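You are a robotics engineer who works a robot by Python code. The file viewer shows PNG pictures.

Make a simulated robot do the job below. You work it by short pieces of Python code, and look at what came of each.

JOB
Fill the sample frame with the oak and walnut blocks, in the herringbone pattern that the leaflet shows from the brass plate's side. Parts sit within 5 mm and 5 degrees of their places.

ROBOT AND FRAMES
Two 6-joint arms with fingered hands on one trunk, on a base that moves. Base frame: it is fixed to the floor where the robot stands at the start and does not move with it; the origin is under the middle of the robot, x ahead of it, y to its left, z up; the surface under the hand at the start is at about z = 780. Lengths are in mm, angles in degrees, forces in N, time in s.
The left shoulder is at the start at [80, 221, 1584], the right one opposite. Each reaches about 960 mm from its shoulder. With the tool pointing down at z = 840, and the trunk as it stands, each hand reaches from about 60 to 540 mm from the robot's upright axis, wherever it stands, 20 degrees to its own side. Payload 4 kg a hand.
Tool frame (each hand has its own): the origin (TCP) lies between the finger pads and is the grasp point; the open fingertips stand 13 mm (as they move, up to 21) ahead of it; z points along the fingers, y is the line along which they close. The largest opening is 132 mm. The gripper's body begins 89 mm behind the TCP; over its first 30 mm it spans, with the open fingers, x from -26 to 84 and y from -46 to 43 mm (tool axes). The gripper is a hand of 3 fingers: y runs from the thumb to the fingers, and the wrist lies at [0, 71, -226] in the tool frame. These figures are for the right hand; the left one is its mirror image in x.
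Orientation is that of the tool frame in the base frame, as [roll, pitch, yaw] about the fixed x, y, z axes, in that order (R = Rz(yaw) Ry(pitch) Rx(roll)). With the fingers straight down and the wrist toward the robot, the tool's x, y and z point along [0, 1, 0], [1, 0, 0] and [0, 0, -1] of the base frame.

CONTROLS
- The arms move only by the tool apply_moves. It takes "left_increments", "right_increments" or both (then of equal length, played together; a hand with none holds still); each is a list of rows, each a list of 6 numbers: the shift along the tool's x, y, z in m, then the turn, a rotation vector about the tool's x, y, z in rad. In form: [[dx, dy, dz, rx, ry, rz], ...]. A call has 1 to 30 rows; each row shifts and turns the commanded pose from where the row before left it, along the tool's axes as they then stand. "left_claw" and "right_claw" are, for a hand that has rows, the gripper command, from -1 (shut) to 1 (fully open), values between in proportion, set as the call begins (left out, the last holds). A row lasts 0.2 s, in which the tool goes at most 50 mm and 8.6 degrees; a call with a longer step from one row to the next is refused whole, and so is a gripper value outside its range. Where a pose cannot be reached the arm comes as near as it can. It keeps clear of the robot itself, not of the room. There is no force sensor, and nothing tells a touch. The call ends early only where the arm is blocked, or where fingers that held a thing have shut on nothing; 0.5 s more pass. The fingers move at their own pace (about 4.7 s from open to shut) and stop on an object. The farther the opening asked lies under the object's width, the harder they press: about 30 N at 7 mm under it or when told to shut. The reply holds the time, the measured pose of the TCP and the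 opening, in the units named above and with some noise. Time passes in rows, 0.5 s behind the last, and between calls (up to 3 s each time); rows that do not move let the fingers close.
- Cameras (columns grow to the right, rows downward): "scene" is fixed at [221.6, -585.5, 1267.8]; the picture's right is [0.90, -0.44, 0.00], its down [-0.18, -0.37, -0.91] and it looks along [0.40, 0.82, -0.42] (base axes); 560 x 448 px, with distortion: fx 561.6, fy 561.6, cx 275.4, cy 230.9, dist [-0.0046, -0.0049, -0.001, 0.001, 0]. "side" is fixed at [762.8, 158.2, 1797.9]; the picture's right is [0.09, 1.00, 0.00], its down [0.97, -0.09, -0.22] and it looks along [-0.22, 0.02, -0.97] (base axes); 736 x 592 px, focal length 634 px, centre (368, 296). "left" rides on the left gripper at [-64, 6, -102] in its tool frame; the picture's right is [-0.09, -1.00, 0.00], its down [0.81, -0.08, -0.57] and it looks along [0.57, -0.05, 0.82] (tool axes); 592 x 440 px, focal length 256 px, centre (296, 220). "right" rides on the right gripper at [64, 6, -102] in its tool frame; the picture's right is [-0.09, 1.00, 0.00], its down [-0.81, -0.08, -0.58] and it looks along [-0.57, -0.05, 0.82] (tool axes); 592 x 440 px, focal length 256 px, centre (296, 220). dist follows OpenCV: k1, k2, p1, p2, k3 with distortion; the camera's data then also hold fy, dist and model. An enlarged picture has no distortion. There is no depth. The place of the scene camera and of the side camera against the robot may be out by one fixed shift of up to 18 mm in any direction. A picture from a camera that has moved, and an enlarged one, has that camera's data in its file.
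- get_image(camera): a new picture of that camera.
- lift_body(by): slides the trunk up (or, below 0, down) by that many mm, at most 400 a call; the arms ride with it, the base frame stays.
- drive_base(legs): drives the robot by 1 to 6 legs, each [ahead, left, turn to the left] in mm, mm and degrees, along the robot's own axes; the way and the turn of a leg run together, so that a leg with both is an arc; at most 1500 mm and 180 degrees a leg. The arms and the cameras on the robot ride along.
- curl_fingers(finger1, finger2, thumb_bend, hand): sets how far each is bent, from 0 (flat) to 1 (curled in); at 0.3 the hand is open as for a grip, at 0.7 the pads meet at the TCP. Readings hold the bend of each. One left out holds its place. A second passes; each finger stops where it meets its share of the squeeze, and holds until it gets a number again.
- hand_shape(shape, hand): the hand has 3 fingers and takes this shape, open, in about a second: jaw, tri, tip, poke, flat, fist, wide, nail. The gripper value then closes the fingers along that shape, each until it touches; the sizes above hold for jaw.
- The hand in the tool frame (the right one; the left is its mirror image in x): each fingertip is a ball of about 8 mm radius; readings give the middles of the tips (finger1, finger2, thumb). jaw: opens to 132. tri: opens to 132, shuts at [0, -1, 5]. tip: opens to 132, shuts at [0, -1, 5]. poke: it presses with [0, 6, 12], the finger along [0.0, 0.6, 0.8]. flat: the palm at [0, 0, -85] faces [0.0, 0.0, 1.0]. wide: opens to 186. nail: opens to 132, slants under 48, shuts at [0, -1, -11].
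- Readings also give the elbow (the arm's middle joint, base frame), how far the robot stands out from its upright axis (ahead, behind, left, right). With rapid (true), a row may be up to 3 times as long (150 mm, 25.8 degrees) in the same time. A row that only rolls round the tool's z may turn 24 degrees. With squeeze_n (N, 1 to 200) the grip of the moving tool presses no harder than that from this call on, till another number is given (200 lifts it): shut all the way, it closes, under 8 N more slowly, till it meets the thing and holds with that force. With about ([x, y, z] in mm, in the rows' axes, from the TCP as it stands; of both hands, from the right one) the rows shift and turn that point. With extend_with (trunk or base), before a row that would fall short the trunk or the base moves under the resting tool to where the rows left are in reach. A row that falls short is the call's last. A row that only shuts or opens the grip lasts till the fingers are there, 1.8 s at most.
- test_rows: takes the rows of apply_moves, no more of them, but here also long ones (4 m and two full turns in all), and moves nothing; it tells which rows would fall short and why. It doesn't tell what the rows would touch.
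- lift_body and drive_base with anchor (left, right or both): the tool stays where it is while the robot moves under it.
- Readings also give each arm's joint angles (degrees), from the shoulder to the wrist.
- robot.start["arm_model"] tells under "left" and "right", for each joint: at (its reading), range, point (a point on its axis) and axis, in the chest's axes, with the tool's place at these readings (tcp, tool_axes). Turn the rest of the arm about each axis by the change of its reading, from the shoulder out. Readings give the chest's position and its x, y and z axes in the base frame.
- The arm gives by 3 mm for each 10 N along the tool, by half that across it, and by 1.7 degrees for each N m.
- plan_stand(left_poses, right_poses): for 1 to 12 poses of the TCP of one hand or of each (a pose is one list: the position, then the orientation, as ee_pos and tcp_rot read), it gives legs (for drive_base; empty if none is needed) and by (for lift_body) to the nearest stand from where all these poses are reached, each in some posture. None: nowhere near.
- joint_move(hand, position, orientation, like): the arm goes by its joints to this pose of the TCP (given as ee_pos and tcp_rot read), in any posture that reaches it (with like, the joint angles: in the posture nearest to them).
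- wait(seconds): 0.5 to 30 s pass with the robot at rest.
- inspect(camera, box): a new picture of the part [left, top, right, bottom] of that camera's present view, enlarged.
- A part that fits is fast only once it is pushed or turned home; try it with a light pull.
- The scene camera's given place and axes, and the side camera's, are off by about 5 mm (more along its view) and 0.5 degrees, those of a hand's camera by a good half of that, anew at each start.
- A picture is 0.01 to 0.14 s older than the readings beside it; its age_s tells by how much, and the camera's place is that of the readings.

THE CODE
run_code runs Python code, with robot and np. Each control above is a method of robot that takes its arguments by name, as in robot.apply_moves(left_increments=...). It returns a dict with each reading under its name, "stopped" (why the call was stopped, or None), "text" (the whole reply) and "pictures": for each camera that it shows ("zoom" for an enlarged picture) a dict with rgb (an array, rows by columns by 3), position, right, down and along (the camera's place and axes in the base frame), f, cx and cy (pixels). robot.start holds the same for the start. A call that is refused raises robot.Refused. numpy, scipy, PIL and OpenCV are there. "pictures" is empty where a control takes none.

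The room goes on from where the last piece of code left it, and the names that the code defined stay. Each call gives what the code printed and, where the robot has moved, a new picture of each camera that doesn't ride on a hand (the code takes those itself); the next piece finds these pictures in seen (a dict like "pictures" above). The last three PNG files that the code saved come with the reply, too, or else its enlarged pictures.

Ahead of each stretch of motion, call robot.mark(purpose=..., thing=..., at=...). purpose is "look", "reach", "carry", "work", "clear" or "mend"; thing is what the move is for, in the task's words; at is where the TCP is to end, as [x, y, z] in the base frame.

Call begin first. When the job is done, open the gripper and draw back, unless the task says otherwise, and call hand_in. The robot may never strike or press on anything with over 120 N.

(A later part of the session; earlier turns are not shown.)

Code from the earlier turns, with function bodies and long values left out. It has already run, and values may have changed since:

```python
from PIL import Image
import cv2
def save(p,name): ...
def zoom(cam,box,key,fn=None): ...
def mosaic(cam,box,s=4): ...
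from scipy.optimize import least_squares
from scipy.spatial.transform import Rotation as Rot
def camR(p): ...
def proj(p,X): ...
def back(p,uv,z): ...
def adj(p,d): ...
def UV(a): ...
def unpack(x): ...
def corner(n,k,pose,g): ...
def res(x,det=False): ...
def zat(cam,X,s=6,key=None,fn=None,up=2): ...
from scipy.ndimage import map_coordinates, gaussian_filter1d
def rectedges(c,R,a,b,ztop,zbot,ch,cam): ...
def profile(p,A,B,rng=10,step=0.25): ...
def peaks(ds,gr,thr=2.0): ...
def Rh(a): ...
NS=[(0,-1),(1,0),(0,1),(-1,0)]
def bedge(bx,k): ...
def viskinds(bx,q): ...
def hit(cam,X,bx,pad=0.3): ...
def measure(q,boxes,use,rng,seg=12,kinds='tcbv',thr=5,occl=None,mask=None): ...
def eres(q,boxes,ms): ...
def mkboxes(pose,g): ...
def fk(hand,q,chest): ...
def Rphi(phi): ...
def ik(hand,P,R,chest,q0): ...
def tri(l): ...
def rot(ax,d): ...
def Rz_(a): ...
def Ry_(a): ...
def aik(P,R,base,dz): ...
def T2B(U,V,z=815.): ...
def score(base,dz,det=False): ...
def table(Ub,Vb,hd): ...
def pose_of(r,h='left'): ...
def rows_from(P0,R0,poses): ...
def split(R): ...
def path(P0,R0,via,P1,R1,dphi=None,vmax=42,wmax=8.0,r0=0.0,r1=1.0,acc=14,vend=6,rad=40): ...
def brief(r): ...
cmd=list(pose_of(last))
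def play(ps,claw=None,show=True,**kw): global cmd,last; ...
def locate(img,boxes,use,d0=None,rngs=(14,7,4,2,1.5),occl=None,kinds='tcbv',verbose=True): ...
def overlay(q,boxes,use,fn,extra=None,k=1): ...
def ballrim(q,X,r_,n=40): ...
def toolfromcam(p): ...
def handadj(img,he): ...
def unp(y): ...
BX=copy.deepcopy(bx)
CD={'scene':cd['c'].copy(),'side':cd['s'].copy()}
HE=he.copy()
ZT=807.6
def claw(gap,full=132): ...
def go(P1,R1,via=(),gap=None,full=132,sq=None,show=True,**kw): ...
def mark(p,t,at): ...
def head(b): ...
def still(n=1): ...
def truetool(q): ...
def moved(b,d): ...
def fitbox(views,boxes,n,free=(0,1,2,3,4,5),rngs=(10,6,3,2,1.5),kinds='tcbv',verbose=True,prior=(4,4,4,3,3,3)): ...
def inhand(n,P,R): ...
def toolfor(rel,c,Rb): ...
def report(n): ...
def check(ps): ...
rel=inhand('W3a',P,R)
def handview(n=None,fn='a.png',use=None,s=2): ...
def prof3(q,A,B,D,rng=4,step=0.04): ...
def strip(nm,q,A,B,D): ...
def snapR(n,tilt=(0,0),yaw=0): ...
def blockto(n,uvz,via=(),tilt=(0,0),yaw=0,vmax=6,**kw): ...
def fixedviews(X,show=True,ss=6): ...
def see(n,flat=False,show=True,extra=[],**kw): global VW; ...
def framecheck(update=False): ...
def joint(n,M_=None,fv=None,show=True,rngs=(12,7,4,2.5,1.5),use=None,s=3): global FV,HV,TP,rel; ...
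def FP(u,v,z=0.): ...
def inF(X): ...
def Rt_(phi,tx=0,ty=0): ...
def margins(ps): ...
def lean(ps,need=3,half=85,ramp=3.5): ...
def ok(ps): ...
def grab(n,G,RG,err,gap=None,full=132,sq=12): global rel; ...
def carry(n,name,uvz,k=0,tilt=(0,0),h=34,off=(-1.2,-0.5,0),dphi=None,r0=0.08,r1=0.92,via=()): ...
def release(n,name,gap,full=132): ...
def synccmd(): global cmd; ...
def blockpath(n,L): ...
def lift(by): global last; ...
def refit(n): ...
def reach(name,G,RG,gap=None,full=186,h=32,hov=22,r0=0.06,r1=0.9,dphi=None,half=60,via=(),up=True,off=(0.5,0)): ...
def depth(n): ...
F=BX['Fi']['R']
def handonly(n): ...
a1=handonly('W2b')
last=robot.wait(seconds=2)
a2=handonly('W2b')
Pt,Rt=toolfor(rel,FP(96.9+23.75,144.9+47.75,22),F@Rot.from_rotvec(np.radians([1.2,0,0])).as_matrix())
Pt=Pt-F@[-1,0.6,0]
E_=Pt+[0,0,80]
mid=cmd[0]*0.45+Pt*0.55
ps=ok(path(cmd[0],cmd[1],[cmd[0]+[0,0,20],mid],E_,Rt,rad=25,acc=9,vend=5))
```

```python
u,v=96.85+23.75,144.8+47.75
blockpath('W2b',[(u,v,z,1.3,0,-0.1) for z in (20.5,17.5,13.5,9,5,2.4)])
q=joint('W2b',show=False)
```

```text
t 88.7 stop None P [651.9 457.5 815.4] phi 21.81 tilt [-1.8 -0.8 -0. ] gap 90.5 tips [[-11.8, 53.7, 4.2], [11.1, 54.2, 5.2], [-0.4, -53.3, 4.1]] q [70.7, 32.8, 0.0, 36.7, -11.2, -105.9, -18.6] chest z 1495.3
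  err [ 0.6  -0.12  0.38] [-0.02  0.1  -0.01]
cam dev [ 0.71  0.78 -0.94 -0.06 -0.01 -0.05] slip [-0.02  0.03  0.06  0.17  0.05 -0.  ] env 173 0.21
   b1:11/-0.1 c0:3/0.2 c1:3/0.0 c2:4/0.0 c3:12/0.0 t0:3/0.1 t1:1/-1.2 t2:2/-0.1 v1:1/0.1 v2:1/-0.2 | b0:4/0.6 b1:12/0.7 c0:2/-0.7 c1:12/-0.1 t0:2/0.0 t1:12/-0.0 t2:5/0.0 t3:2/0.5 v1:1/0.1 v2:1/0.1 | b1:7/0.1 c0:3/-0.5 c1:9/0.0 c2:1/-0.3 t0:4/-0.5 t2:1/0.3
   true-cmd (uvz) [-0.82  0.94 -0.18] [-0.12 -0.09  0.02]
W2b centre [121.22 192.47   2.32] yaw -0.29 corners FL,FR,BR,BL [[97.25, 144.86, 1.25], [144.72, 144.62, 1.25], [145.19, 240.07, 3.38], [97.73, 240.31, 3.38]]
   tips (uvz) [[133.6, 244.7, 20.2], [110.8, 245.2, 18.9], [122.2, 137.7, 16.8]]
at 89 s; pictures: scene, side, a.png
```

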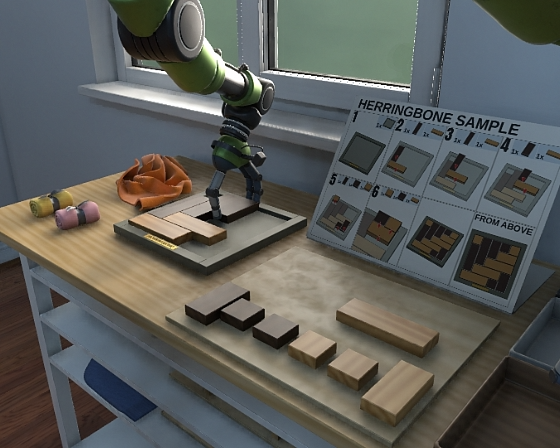

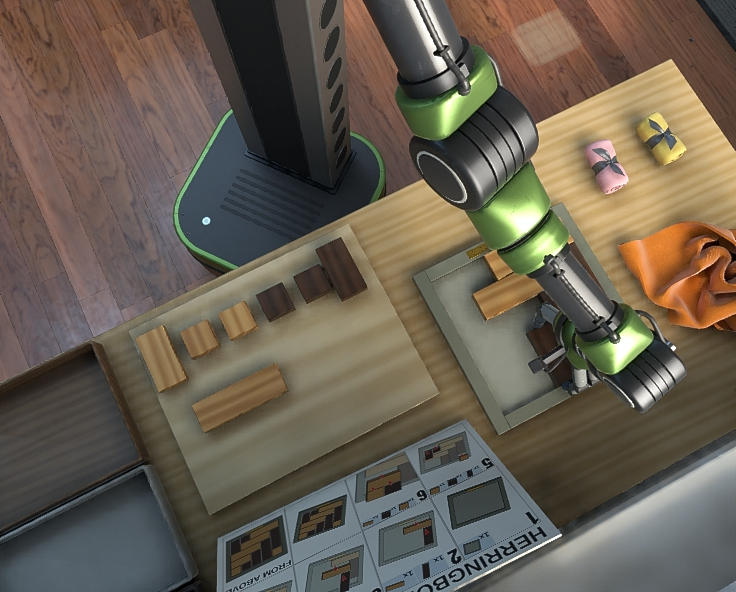

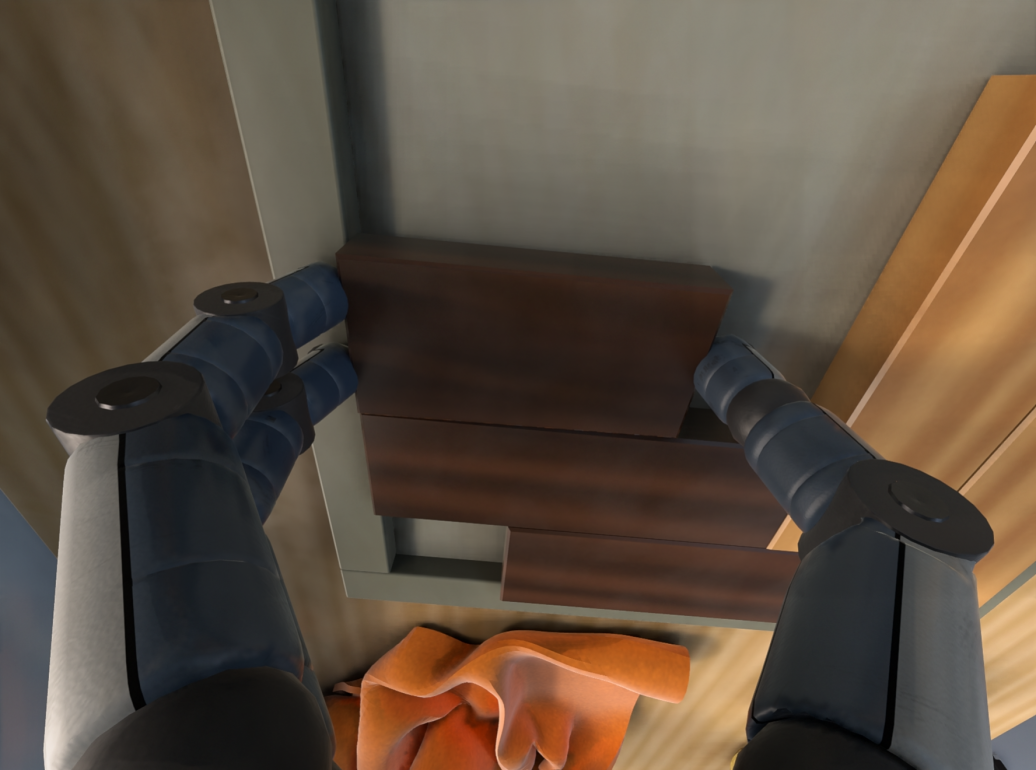

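```python
u,v=96.3+23.75,145.2+47.75
blockpath('W2b',[(u,v,1.5,1.3,0,-0.05)])
release('W2b','medium walnut block',104,186)
lift(40)
see('W2b',flat=True,show=False)
b=refit('O3c'); G=b['c']+40*b['R'][:,0]; G[2]=ZT-5.5+5; RG=Rt_(head(b),-1.0)
err=reach('third long oak block',G,RG,gap=58,up=False,r0=0,h=25)
for n in ['W2b','W3b']: see(n,flat=True,show=False)
```

```text
t 89.6 stop None P [651.5 458.6 813.6] phi 22.01 tilt [-2.  -0.8 -0. ] gap 90.4 tips [[-11.8, 53.7, 4.2], [11.1, 54.2, 5.2], [-0.4, -53.3, 4.1]] q [70.8, 33.2, 0.0, 35.8, -11.0, -105.3, -18.3] chest z 1495.3
  err [ 0.19 -0.28 -0.6 ] [ 0.04 -0.07 -0.04]
gap 103.5 [[-12.0, 59.4, 5.1], [11.8, 61.0, 5.6], [0.2, -61.4, 4.1]]
fit W2b [0.19 0.31 0.   0.   0.   0.14] b0:6/0.2 b1:12/0.0 c0:6/-0.1 c1:12/0.4 t0:5/-0.1 t1:12/0.4 t2:5/0.1 t3:12/-0.5 v1:1/0.7 v2:1/0.9 | b1:9/-0.1 c0:5/1.4 c1:9/-0.3 c2:6/0.1 t1:3/-0.3 t2:5/-1.3
W2b centre [119.83 193.24   0.  ] yaw 0.09 corners FL,FR,BR,BL [[96.17, 145.47, 0.0], [143.64, 145.55, 0.0], [143.49, 241.02, 0.0], [96.02, 240.94, 0.0]]
fit O3c [ 0.02 -0.    0.    0.    0.    0.01] b0:17/0.5 b1:5/0.5 c0:17/-0.0 c1:5/-0.2 c3:3/0.3 t0:17/0.0 t1:4/-0.1 t2:19/-0.0 | b2:18/0.0 b3:6/-0.1 c0:19/-0.1 c1:6/0.1 c2:19/0.0 c3:6/-0.1 t0:17/0.1 t1:5/0.0 t2:19/0.0 t3:5/0.1
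lean [ 0.   0.   2.5  6.   9.5 11.5 12.  12.  11.5 10.   8.   4.5  1.   0.   0.   0.   0.   0. ]
18 rows, margins [6, 8, 5, 3, 3, 3, 3, 3, 3, 3, 3, 3, 4, 6, 9, 11, 12, 11]
t 96.1 stop None P [695.5 -76.2 829.1] phi 22.10 tilt [-0.7 -0.1 -0. ] gap 57.9 tips [[-12.9, 37.2, 5.5], [11.9, 36.7, 4.8], [-0.3, -38.0, 4.6]] q [8.5, 23.5, 0.0, 47.4, 26.5, -100.1, 41.6] chest z 1535.1
  err [1.59 0.11 0.  ] [-0.21  0.24  0.  ]
locate 209 med 0.12 [ 1.56  2.52 -2.19 -0.01 -0.26 -0.41]
true-cmd [ 0.25 -0.57  0.32] [-0.21  0.26  0.08]
fit W2b [-0.   -0.03  0.    0.    0.    0.02] b0:6/0.2 b1:12/0.1 c0:6/-0.2 c1:12/0.4 t0:5/-0.2 t1:12/0.4 t2:5/0.1 t3:12/-0.5 v1:1/0.8 v2:1/0.8 | b1:12/0.0 c0:6/1.4 c1:11/-0.2 c2:6/0.1 t1:12/-0.2 t2:5/-1.4
W2b centre [119.86 193.23   0.  ] yaw 0.11 corners FL,FR,BR,BL [[96.21, 145.45, 0.0], [143.68, 145.54, 0.0], [143.5, 241.01, 0.0], [96.03, 240.92, 0.0]]
fit W3b [-0.12  0.19  0.    0.    0.    0.03] b0:2/0.8 c0:12/0.4 c3:6/0.4 t0:19/0.4 t1:5/0.3 t2:18/-0.5 t3:5/-0.5 | b0:5/0.0 c0:17/-0.2 c1:6/1.1 c3:6/0.0 t0:19/-0.1 t1:4/-0.4
W3b centre [ 72.25 169.62   0.  ] yaw -0.06 corners FL,FR,BR,BL [[48.44, 97.91, 0.0], [95.9, 97.86, 0.0], [96.06, 241.32, 0.0], [48.59, 241.37, 0.0]]
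at 96 s; pictures: scene, side, a.png
```

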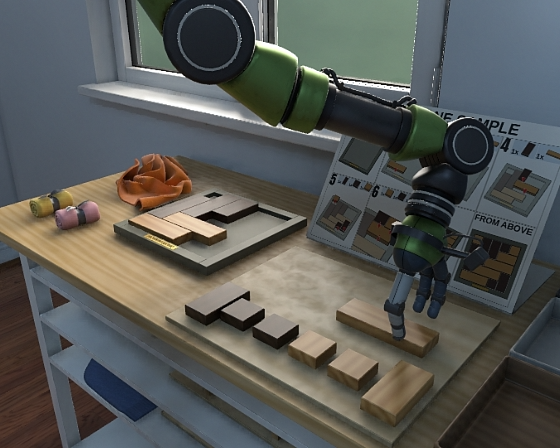

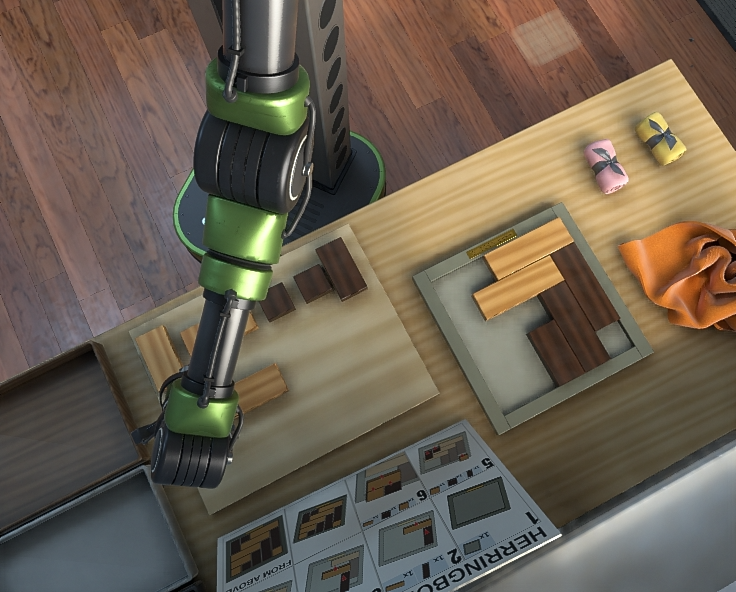

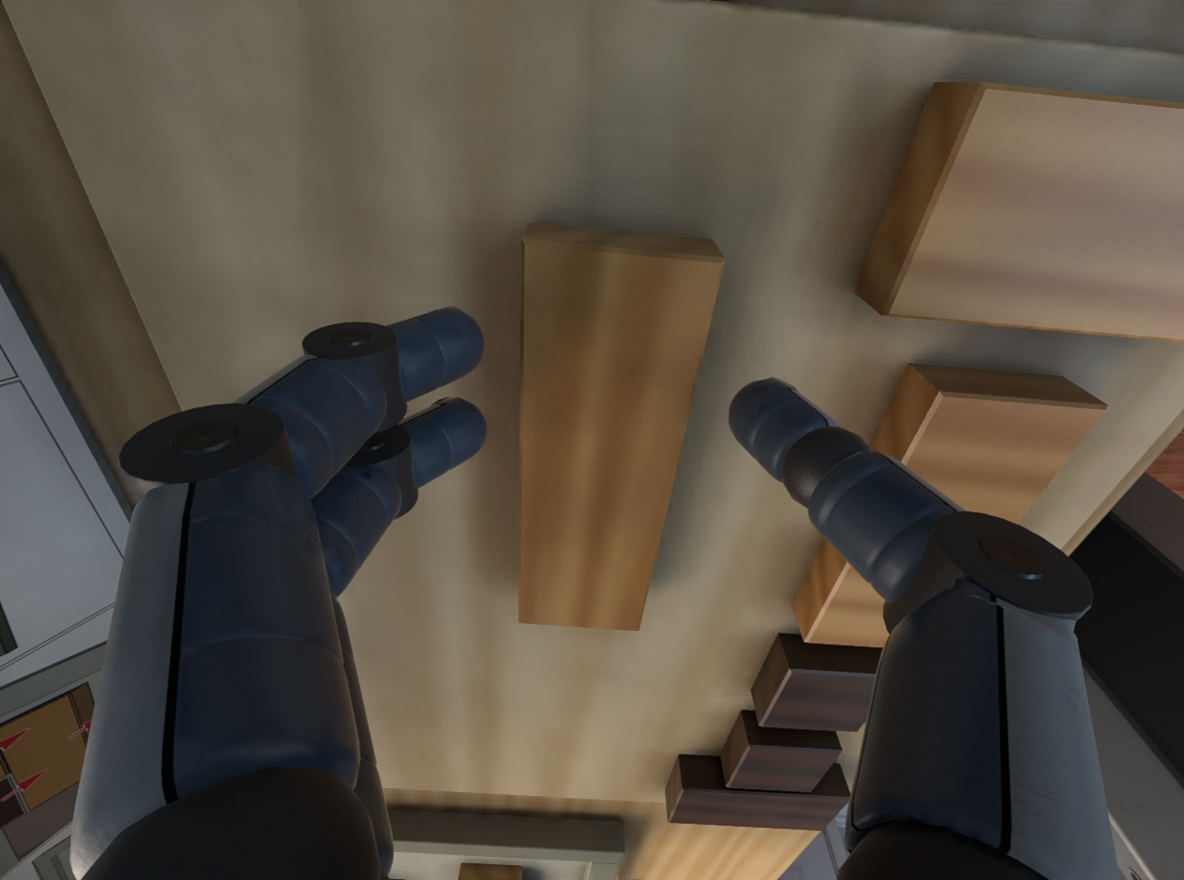

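```python
G=G+RG@[0,0.3,0]
q=grab('O3c',G,RG,err,gap=55,full=186,sq=20)
dep=depth('O3c')
assert 42<last['left_finger_gap']<51 and dep.min()>3.5
Pt,Rt=toolfor(rel,FP(96.7+71.75,97.4+23.75,24),F@Rot.from_rotvec(np.radians([0,1.2,0])).as_matrix()); Pt=Pt-F@[-0.9,0.3,0]
mark('carry','third long oak block',Pt-[0,0,23])
lift(44)
play(ok(path(cmd[0],cmd[1],[Pt+[0,0,14]],Pt,Rt,rad=20,acc=9,vend=4)))
q=joint('O3c')
```

```text
t 98.9 stop None P [693.7 -75.9 806.8] phi 22.20 tilt [-0.7 -0.1  0. ] gap 43.6 tips [[-11.7, 29.0, 4.7], [12.6, 28.0, 5.3], [0.0, -28.6, 2.8]] q [8.7, 26.7, 0.0, 37.7, 26.0, -94.2, 38.5] chest z 1535.1
  err [ 0.25 -0.27  0.01] [-0.21  0.24  0.1 ]
cam dev [-0.09  0.56 -1.08  0.   -0.08 -0.06] slip [ 0.5  -0.55  1.87 -0.1   0.4   0.28] env 155 0.13
   b1:6/0.0 c0:19/0.0 c1:6/-0.1 c2:19/-0.1 t0:4/0.1 t1:4/0.0 t2:13/-0.0 t3:5/-0.2 v1:1/-0.2 v2:1/-0.1 | b0:17/-0.5 b1:5/0.6 c0:14/0.1 c1:5/0.0 c3:3/0.3 t0:14/0.1 t1:3/0.0 t2:15/-0.1 | b2:11/0.1 b3:6/-0.1 c0:11/-0.0 c2:9/0.1 c3:6/-0.1 t0:5/0.1 t2:8/-0.0 t3:5/0.2
   true-cmd (uvz) [-0.3   0.8  -1.15] [-0.3  -0.11  0.1 ]
O3c centre [593.53  30.68  -2.48] yaw 0.59 corners FL,FR,BR,BL [[522.05, 6.21, -2.26], [665.51, 7.69, -2.13], [665.02, 55.15, -2.71], [521.56, 53.67, -2.84]]
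   tips (uvz) [[644.3, 60.2, 9.0], [620.1, 59.0, 8.4], [633.0, 2.5, 10.2]]
tip depth [6.29 6.94 5.81]
16 rows, margins [7, 8, 10, 13, 12, 9, 7, 6, 5, 5, 5, 6, 7, 9, 11, 10]
t 103.8 stop None P [619.6 351.7 829.6] phi 21.59 tilt [-1.1  0.9 -0. ] gap 43.6 tips [[-11.7, 29.0, 4.7], [12.6, 28.0, 5.3], [0.7, -29.4, 2.1]] q [62.2, 19.3, 0.0, 45.7, -7.4, -103.0, -9.3] chest z 1579.7
  err [ 0.43  0.07 -1.65] [-0.34  0.19  0.  ]
cam dev [ 0.77  0.36 -0.17 -0.07  0.02  0.02] slip [ 0.21 -0.26 -0.55 -1.   -0.46 -0.08] env 258 0.2
   b1:6/0.4 c0:18/0.1 c1:6/0.1 c2:19/0.1 t0:19/0.2 t1:5/0.3 t2:18/0.5 t3:5/0.3 v1:1/-0.3 v2:1/0.7 | b0:19/-0.3 b1:6/-0.5 c0:14/0.2 c1:6/-0.1 t0:14/0.2 t1:5/-0.0 t2:16/-0.3 t3:5/0.0 v0:1/-0.5 v1:1/-0.5 v2:1/-0.4 | b1:5/-0.5 c0:6/-0.1 c1:5/-0.7 t0:5/-0.0 t1:1/-0.6 t2:5/-0.2
   true-cmd (uvz) [-1.82  0.2  -1.15] [-0.35 -0.2   0.05]
O3c centre [167.9  121.03  22.16] yaw -0.04 corners FL,FR,BR,BL [[96.15, 97.34, 22.15], [239.62, 97.25, 22.4], [239.65, 144.71, 22.16], [96.18, 144.81, 21.92]]
   tips (uvz) [[218.9, 149.8, 33.5], [194.6, 149.0, 33.3], [206.3, 91.5, 35.2]]
at 104 s; pictures: scene, side, b.png, c.png, a.png
```

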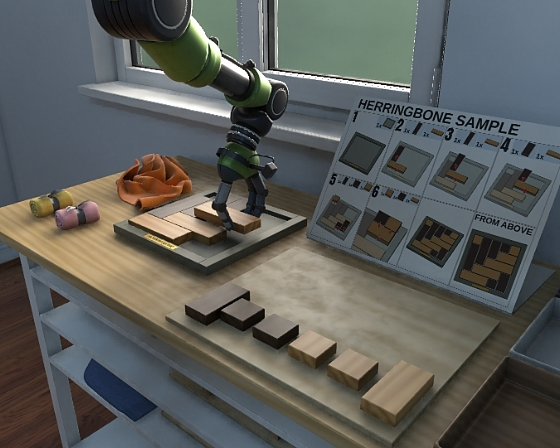

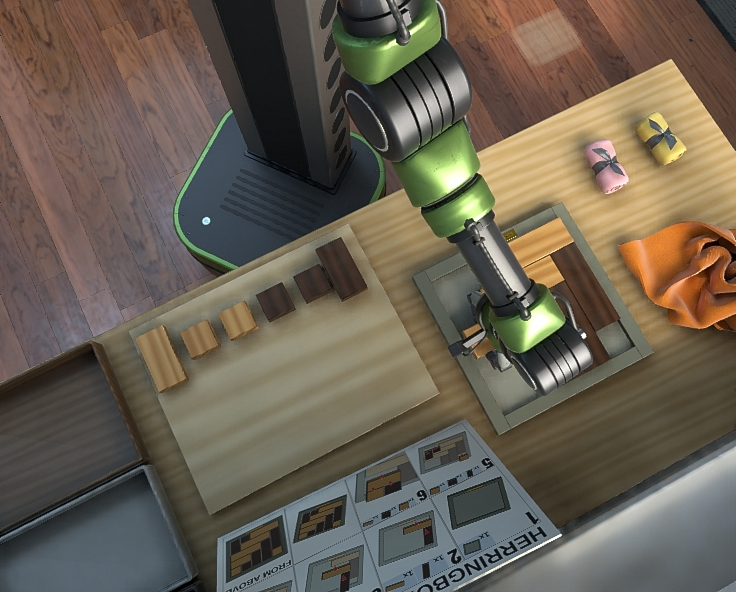

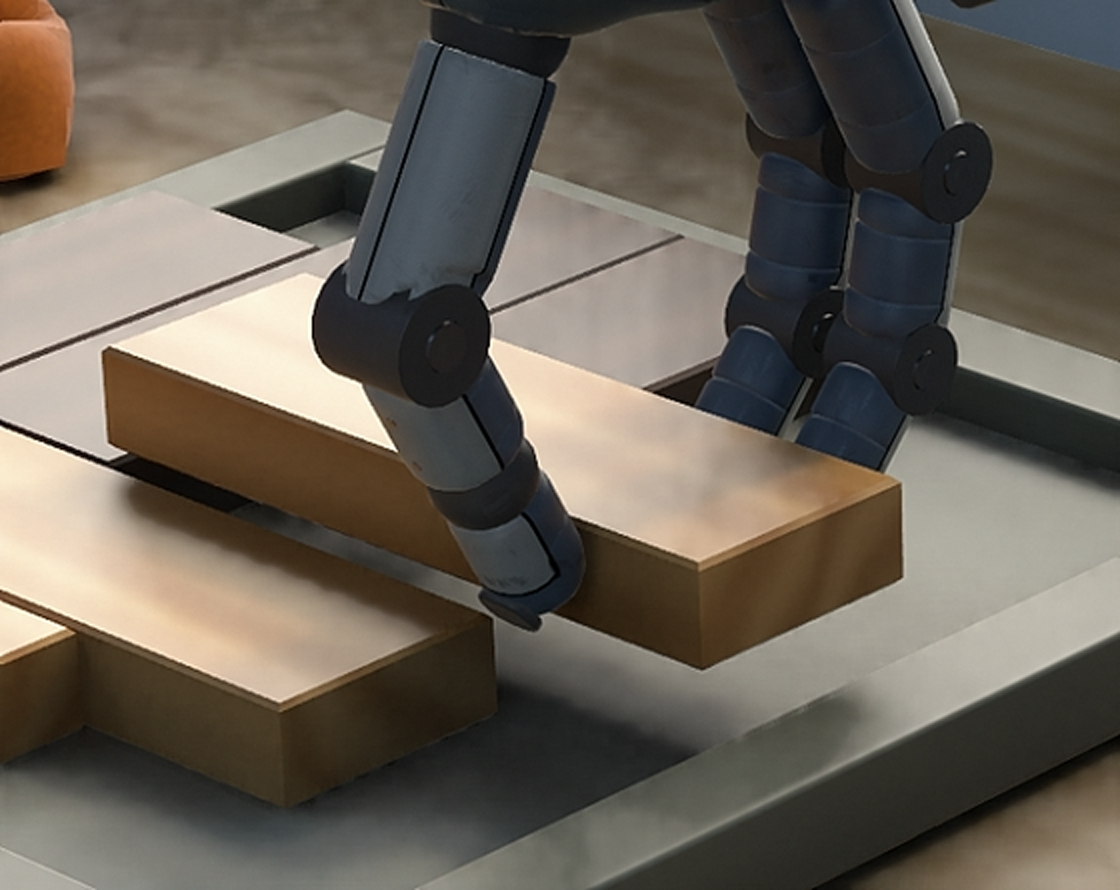

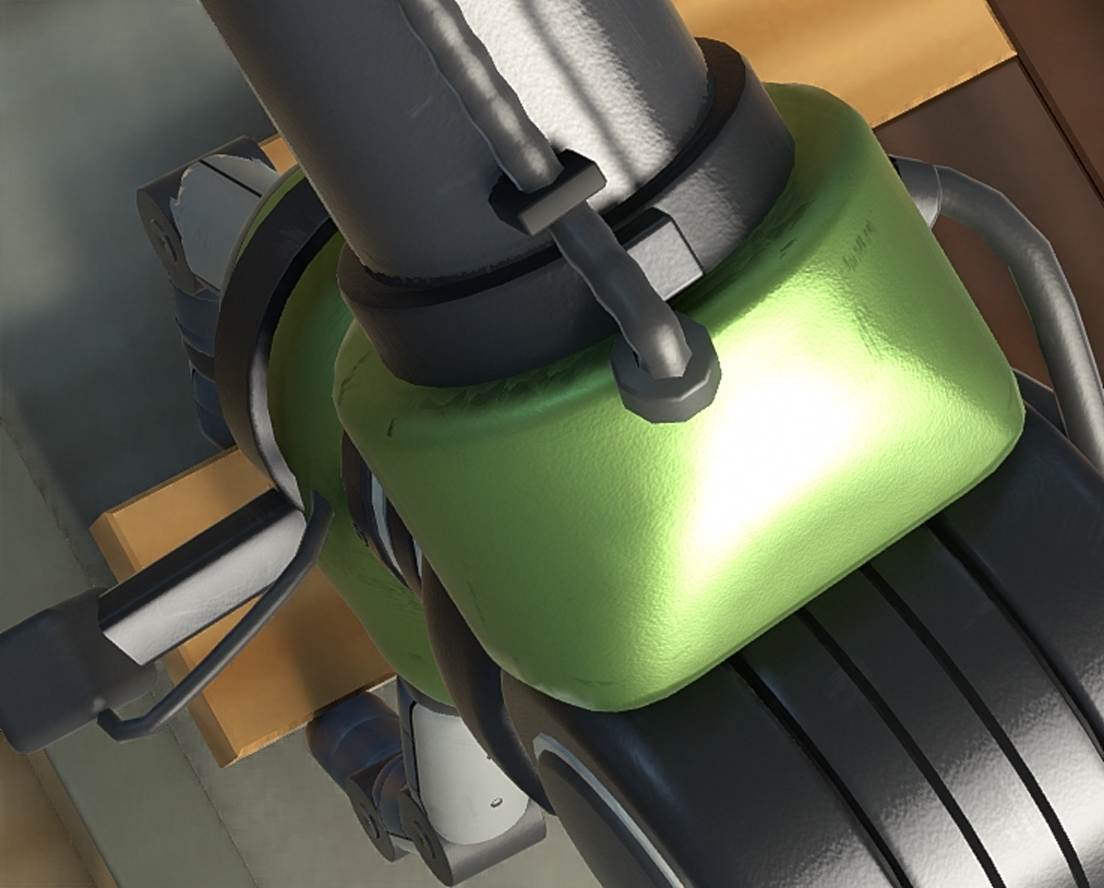

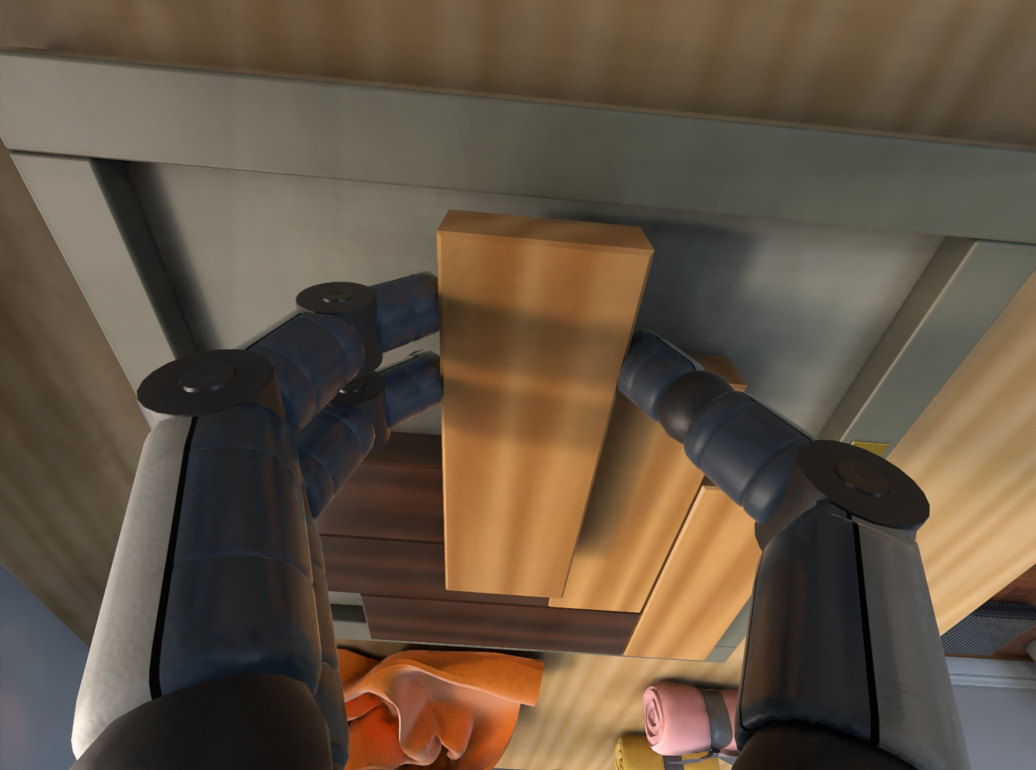

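```python
u,v=96.45+71.75,97.25+23.75
blockpath('O3c',[(u,v,z,0,0,0) for z in (20.5,17.5,13.5,9,5,2.3)])
q=joint('O3c',show=False)
```

```text
t 105.5 stop None P [618.8 350.7 811. ] phi 21.58 tilt [-1.5  1.4  0. ] gap 43.6 tips [[-11.7, 29.0, 4.7], [12.6, 28.0, 5.3], [-0.4, -29.9, 3.2]] q [62.0, 22.6, 0.0, 36.4, -7.3, -96.8, -8.1] chest z 1579.7
  err [-0.42 -0.6  -0.32] [ 0.08  0.23 -0.04]
cam dev [ 0.2   0.2  -0.3  -0.05 -0.06  0.04] slip [-0.12 -0.07  0.02  0.04 -0.02  0.04] env 233 0.2
   c0:18/0.2 c1:6/0.2 c2:19/0.1 t0:19/0.1 t1:5/0.5 t2:19/0.5 t3:5/0.2 v1:1/-0.5 v2:1/0.7 | b0:5/-0.6 b1:2/-0.7 c0:14/0.1 c1:6/-0.1 t0:14/0.1 t1:5/-0.1 t2:16/-0.3 t3:5/0.1 v1:1/-0.4 v2:1/-0.4 | c0:8/-0.2 c1:5/-0.5 t0:6/-0.1 t1:4/-0.3 t2:5/-0.0
   true-cmd (uvz) [-0.97  0.68 -1.66] [-0.35 -0.03  0.02]
O3c centre [169.02 121.36   1.92] yaw 0.01 corners FL,FR,BR,BL [[97.29, 97.61, 2.16], [240.76, 97.64, 1.66], [240.75, 145.1, 1.68], [97.28, 145.08, 2.19]]
   tips (uvz) [[220.0, 150.3, 13.1], [195.7, 149.4, 13.0], [208.5, 91.4, 13.5]]
at 106 s; pictures: scene, side, a.png
```

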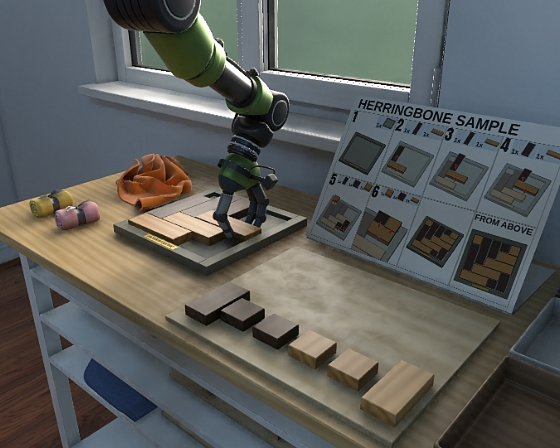

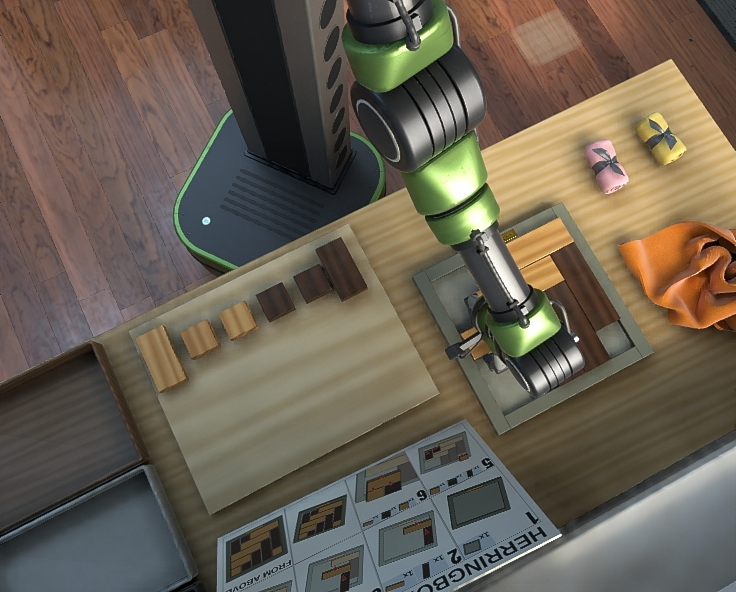

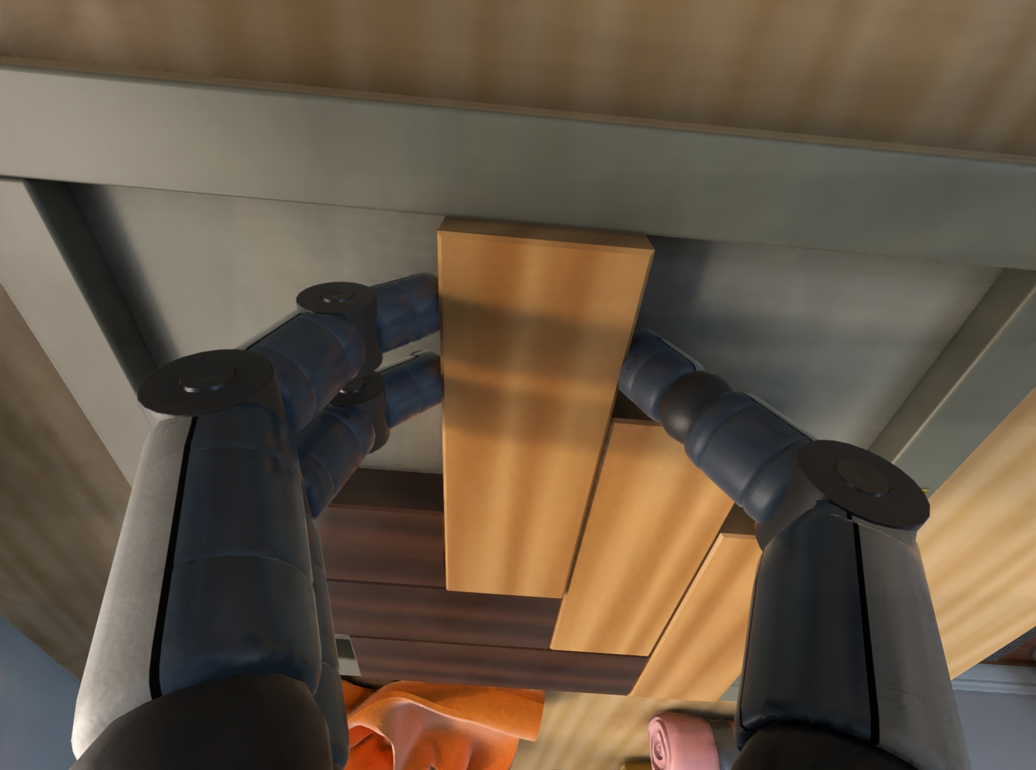

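```python
nailview=(FV[0],TP[0].copy(),TP[1].copy(),TP[2])
u,v=97.0+71.75,96.25+23.75
blockpath('O3c',[(u,v,1.2,0,0.1,0),(u,v,0.5,0,0.1,0)])
release('O3c','third long oak block',56,186)
b=refit('W2a'); G=b['c'].copy(); G[2]=ZT-3.3+4.6; RG=Rt_(head(b),-0.4); G=G+RG@[0,-0.8,0]
err=reach('second medium walnut block',G,RG,gap=105,h=30,hov=20)
for n in ['O3c','O3a','O3b','W2b']: see(n,flat=True,show=False,verbose=False)
Image.fromarray(cv2.resize(nailview[0]['rgb'][200:400,180:400],None,fx=4,fy=4,interpolation=cv2.INTER_CUBIC)).save('b.png')
zn=adj(zat('scene',G+[0,0,20],s=6,fn='c.png'),CD['scene'])
```

```text
t 106.4 stop None P [618.  350.9 808.4] phi 21.58 tilt [-1.5  1.4  0. ] gap 43.6 tips [[-11.7, 29.0, 4.7], [12.6, 28.0, 5.3], [-0.4, -29.9, 3.2]] q [62.1, 22.4, 0.0, 36.6, -7.4, -96.7, -8.2] chest z 1579.7
  err [ 0.15 -0.17 -1.57] [ 0.18  0.24 -0.03]
gap 55.6 [[-12.5, 34.6, 5.7], [12.4, 35.1, 4.7], [-0.1, -37.8, 3.2]]
fit W2a [-0.01 -0.02  0.    0.    0.    0.02] b0:6/0.3 b1:3/0.4 c0:6/0.0 c1:12/-0.1 t0:5/0.0 t1:12/-0.0 t2:5/-0.1 t3:12/-0.1 v0:1/-0.1 v1:1/-0.2 v2:1/-0.2 | b1:11/0.0 b2:6/0.2 c1:12/0.1 c2:6/0.0 c3:12/0.0 t1:12/-0.0 t2:5/0.3 t3:2/-0.7
lean [0.  0.  0.  0.  0.  0.5 1.5 1.5 0.5 0.  0.  0. ]
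12 rows, margins [7, 10, 8, 6, 4, 3, 3, 3, 3, 4, 6, 7]
t 110.5 stop None P [484.4 134.1 829.3] phi 22.30 tilt [-0.5 -0.2  0. ] gap 105.4 tips [[-12.3, 60.0, 5.1], [12.1, 59.3, 4.5], [-0.5, -61.4, 4.1]] q [36.7, -14.4, 0.0, 85.0, 10.5, -108.6, 15.5] chest z 1579.5
  err [0.3  0.32 0.41] [-0.15 -0.17  0.07]
locate 167 med 0.25 [ 1.97  3.23 -2.19 -0.06 -0.36 -0.35]
true-cmd [0.29 1.2  0.79] [-0.11 -0.11 -0.  ]
O3c centre [168.27 119.93   0.  ] yaw -0.24 corners FL,FR,BR,BL [[96.44, 96.49, 0.0], [239.9, 95.9, 0.0], [240.1, 143.37, 0.0], [96.63, 143.96, 0.0]]
O3a centre [119.99  73.07   0.  ] yaw 0.27 corners FL,FR,BR,BL [[48.37, 49.0, 0.0], [191.83, 49.68, 0.0], [191.61, 97.14, 0.0], [48.14, 96.47, 0.0]]
O3b centre [72.08 24.33  0.  ] yaw 0.30 corners FL,FR,BR,BL [[0.47, 0.22, 0.0], [143.94, 0.97, 0.0], [143.69, 48.44, 0.0], [0.22, 47.68, 0.0]]
W2b centre [119.87 192.82   0.  ] yaw 0.11 corners FL,FR,BR,BL [[96.24, 145.04, 0.0], [143.7, 145.13, 0.0], [143.51, 240.6, 0.0], [96.05, 240.51, 0.0]]
at 110 s; pictures: scene, side, a.png, b.png, c.png
```

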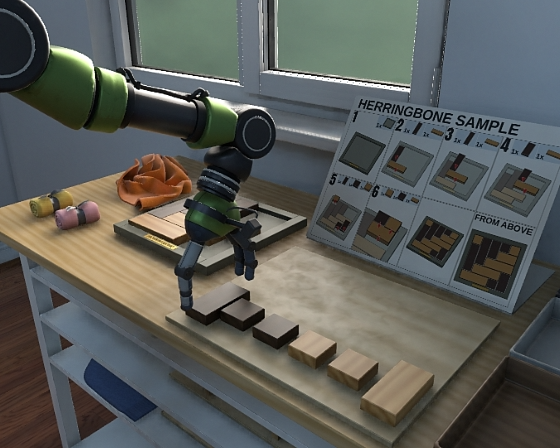

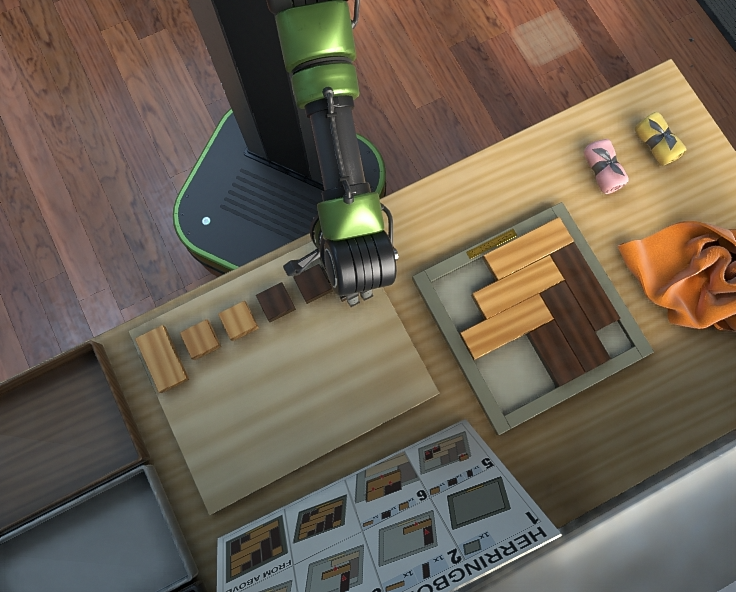

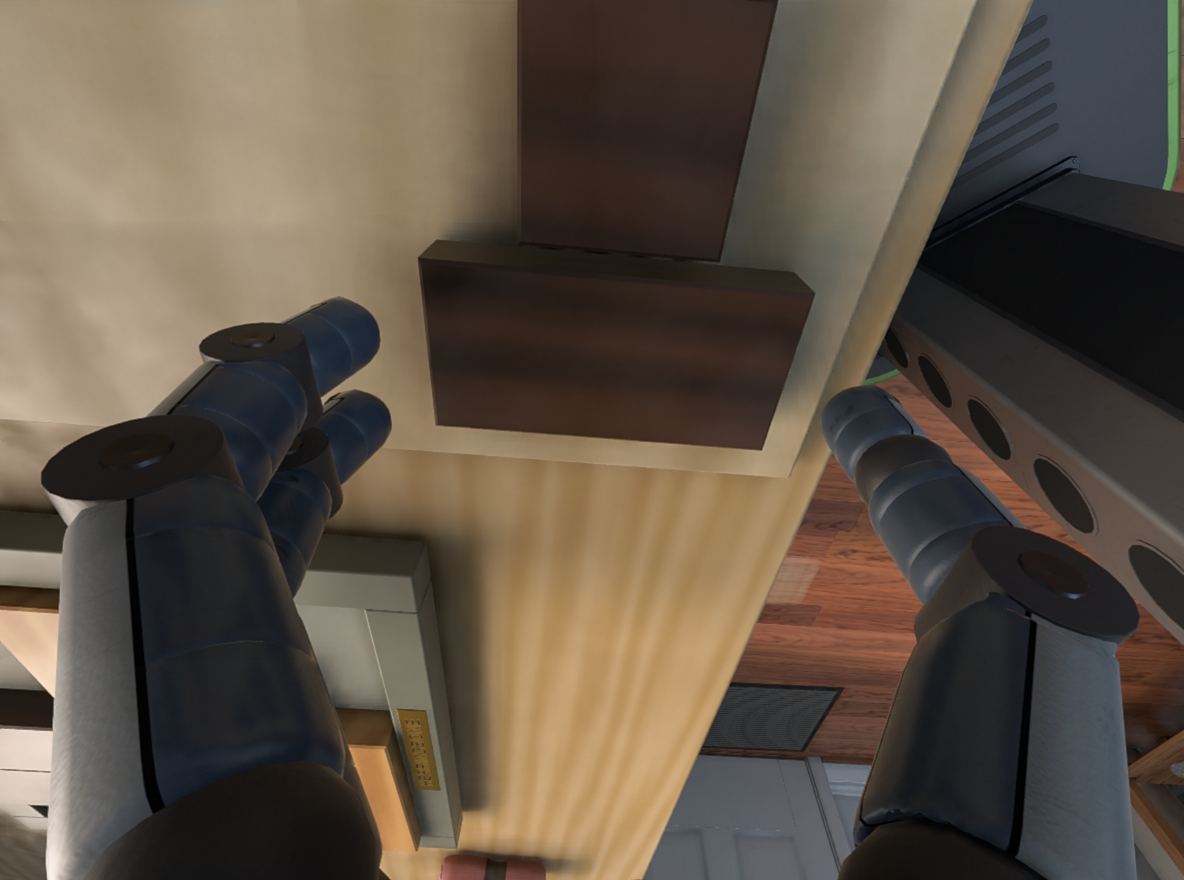

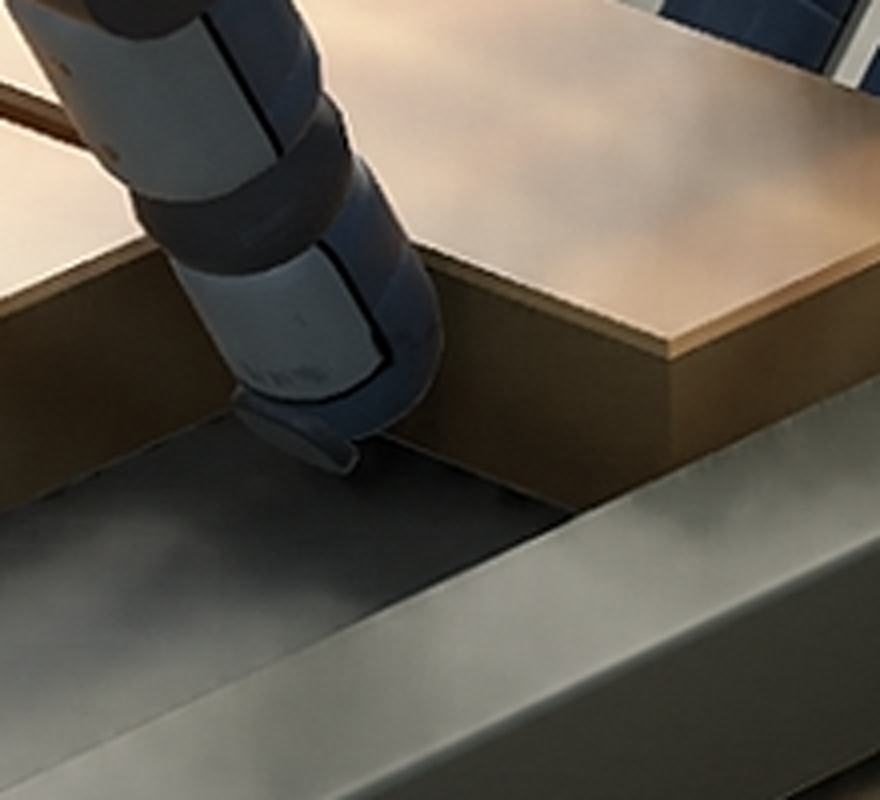

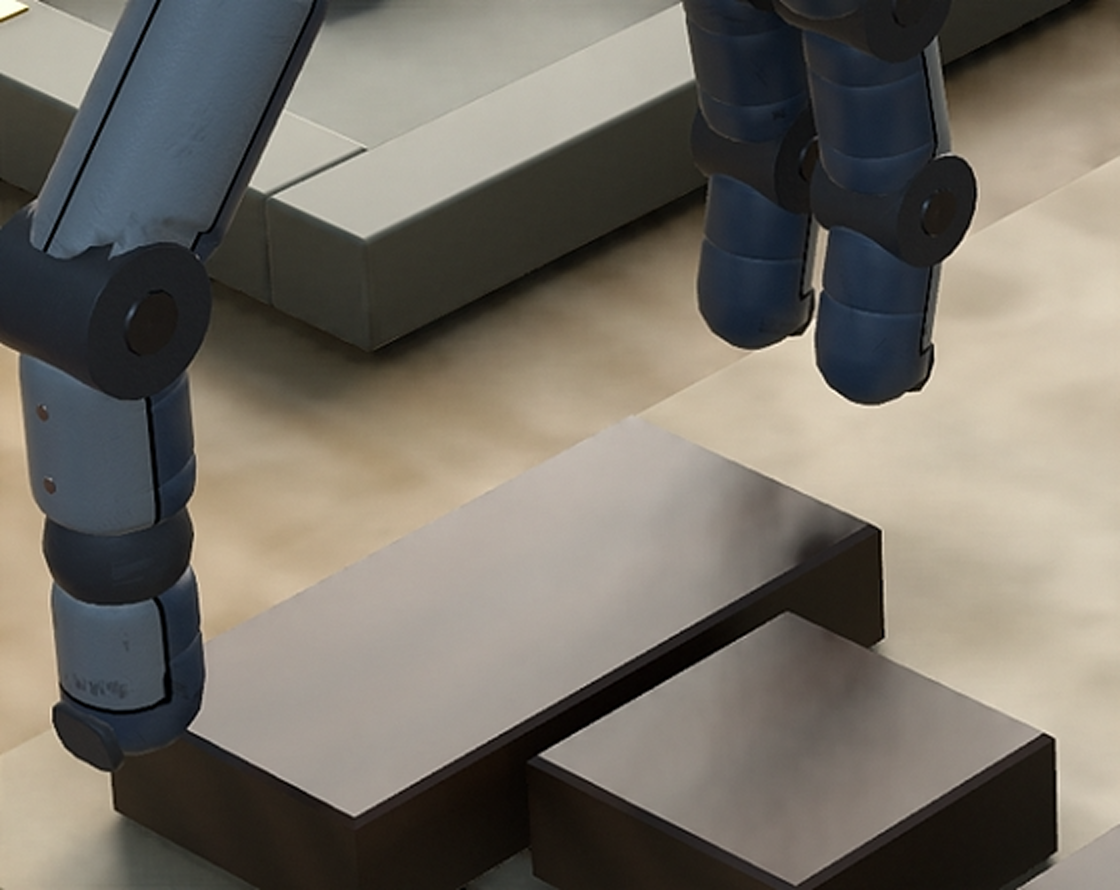

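```python
LAID=['W3a','O3b','W3b','O3a','W2b','O3c']
def layout(update=True,fn='a.png',names=None):
    global QT
    QT=adj(mosaic('side',[425,205,650,425],6),CD['side'])
    for n in names or LAID:
        b=BX[n]; A_=[];r_=[];tag=[]
        for i in range(4):
            E=bedge(b,f't{i}'); D=b['R']@[*NS[i],0]; L=np.linalg.norm(E[1]-E[0]); m=int(L/11); ts=np.linspace(2/L,1-2/L,m+1)
            for t0,t1 in zip(ts[:-1],ts[1:]):
                ds,v=prof3(QT,E[0]+(E[1]-E[0])*t0,E[0]+(E[1]-E[0])*t1,D,rng=2.4)
                gr=np.linalg.norm(gaussian_filter1d(v,3,axis=0,order=1),axis=1)/0.04
                pk=peaks(ds,gr,0.12*np.linalg.norm(v[5])); pk=[p for p in pk if not any(0<o[0]-p[0]<0.75 and o[1]>4*p[1] for o in pk)]
                if pk:
                    X=E[0]+(E[1]-E[0])*(t0+t1)/2-b['c']; A_.append([D[0],D[1],np.radians(np.cross(X,D)[2])]); r_.append(pk[0][0]); tag.append(i)
        A_,r_,tag=map(np.array,(A_,r_,tag))
        v=least_squares(lambda v:np.r_[(A_@v-r_)/0.2,v/3],np.zeros(3),loss='soft_l1').x; e=r_-A_@v
        print('   res',[(int((tag==i).sum()),round(float(np.median(e[tag==i])),2)) if (tag==i).any() else None for i in range(4)],end=' ')
        old=BX[n]; BX[n]=moved(b,np.array([v[0],v[1],0,0,0,v[2]])); report(n)
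        if not update: BX[n]=old
    if fn:
        k=4; uu,vv=np.meshgrid(np.arange(-12,253,1/k),np.arange(253,-25,-1/k)); X=FP(0,0,18.1)+uu[...,None]*BX['Fi']['R'][:,0]+vv[...,None]*BX['Fi']['R'][:,1]
        U=proj(QT,X)-0.5; Image.fromarray(cv2.remap(QT['rgb'],U[...,0].astype(np.float32),U[...,1].astype(np.float32),cv2.INTER_LINEAR)).save(fn)
layout()
def onplane(qv,uv,P,R,x):
    d=back(qv,uv,0)-qv['position']; t=(x-(qv['position']-P)@R[:,0])/(d@R[:,0]); return (qv['position']+t*d-P)@R
z0,P_,R_,_=nailview
print('thumb nail @44',onplane(z0,(180+345/4,200+476/4),P_,R_,-4),onplane(z0,(180+232/4,200+400/4),P_,R_,5))
P_,R_=cmd[0]+err,cmd[1]
print('thumb nail @105',onplane(zn,(110/2,772/2),P_,R_,-4),'finger nail',onplane(zn,(922/2,390/2),P_,R_,-16))
```

```text
res [(4, 0.03), (12, 0.3), (4, 0.1), (12, 0.3)] W3a centre [ 23.99 120.34   0.  ] yaw -0.07 corners FL,FR,BR,BL [[0.17, 48.64, 0.0], [47.63, 48.58, 0.0], [47.82, 192.04, 0.0], [0.35, 192.1, 0.0]]
   res [(12, 0.01), (4, 0.41), (12, 0.01), (4, 0.42)] O3b centre [71.69 24.28  0.  ] yaw 0.30 corners FL,FR,BR,BL [[0.08, 0.18, 0.0], [143.55, 0.92, 0.0], [143.3, 48.38, 0.0], [-0.16, 47.64, 0.0]]
   res [(12, 0.08), (4, 0.05), (12, 0.09), (4, 0.06)] W3b centre [ 72.17 168.8    0.  ] yaw 0.04 corners FL,FR,BR,BL [[48.49, 97.05, 0.0], [95.96, 97.08, 0.0], [95.86, 240.55, 0.0], [48.39, 240.52, 0.0]]
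   res [(4, 0.12), (12, 0.26), (4, 0.13), (12, 0.66)] O3a centre [119.9   72.87   0.  ] yaw 0.05 corners FL,FR,BR,BL [[48.19, 49.07, 0.0], [191.66, 49.21, 0.0], [191.61, 96.67, 0.0], [48.15, 96.54, 0.0]]
   res [(4, 0.13), (8, 0.04), (4, 0.44), (8, 0.03)] W2b centre [119.86 192.96   0.  ] yaw 0.08 corners FL,FR,BR,BL [[96.19, 145.19, 0.0], [143.66, 145.26, 0.0], [143.52, 240.73, 0.0], [96.06, 240.66, 0.0]]
   res [(12, 0.08), (4, 0.09), (12, 0.04), (4, 0.1)] O3c centre [168.17 119.96   0.  ] yaw -0.30 corners FL,FR,BR,BL [[96.31, 96.61, 0.0], [239.77, 95.85, 0.0], [240.02, 143.32, 0.0], [96.56, 144.07, 0.0]]
thumb nail @44 [ -4.   -32.49  13.99] [  5.   -36.22   8.6 ]
thumb nail @105 [ -4.   -69.25  12.1 ] finger nail [-16.   64.8  12.7]
at 110 s; pictures: a.png
```

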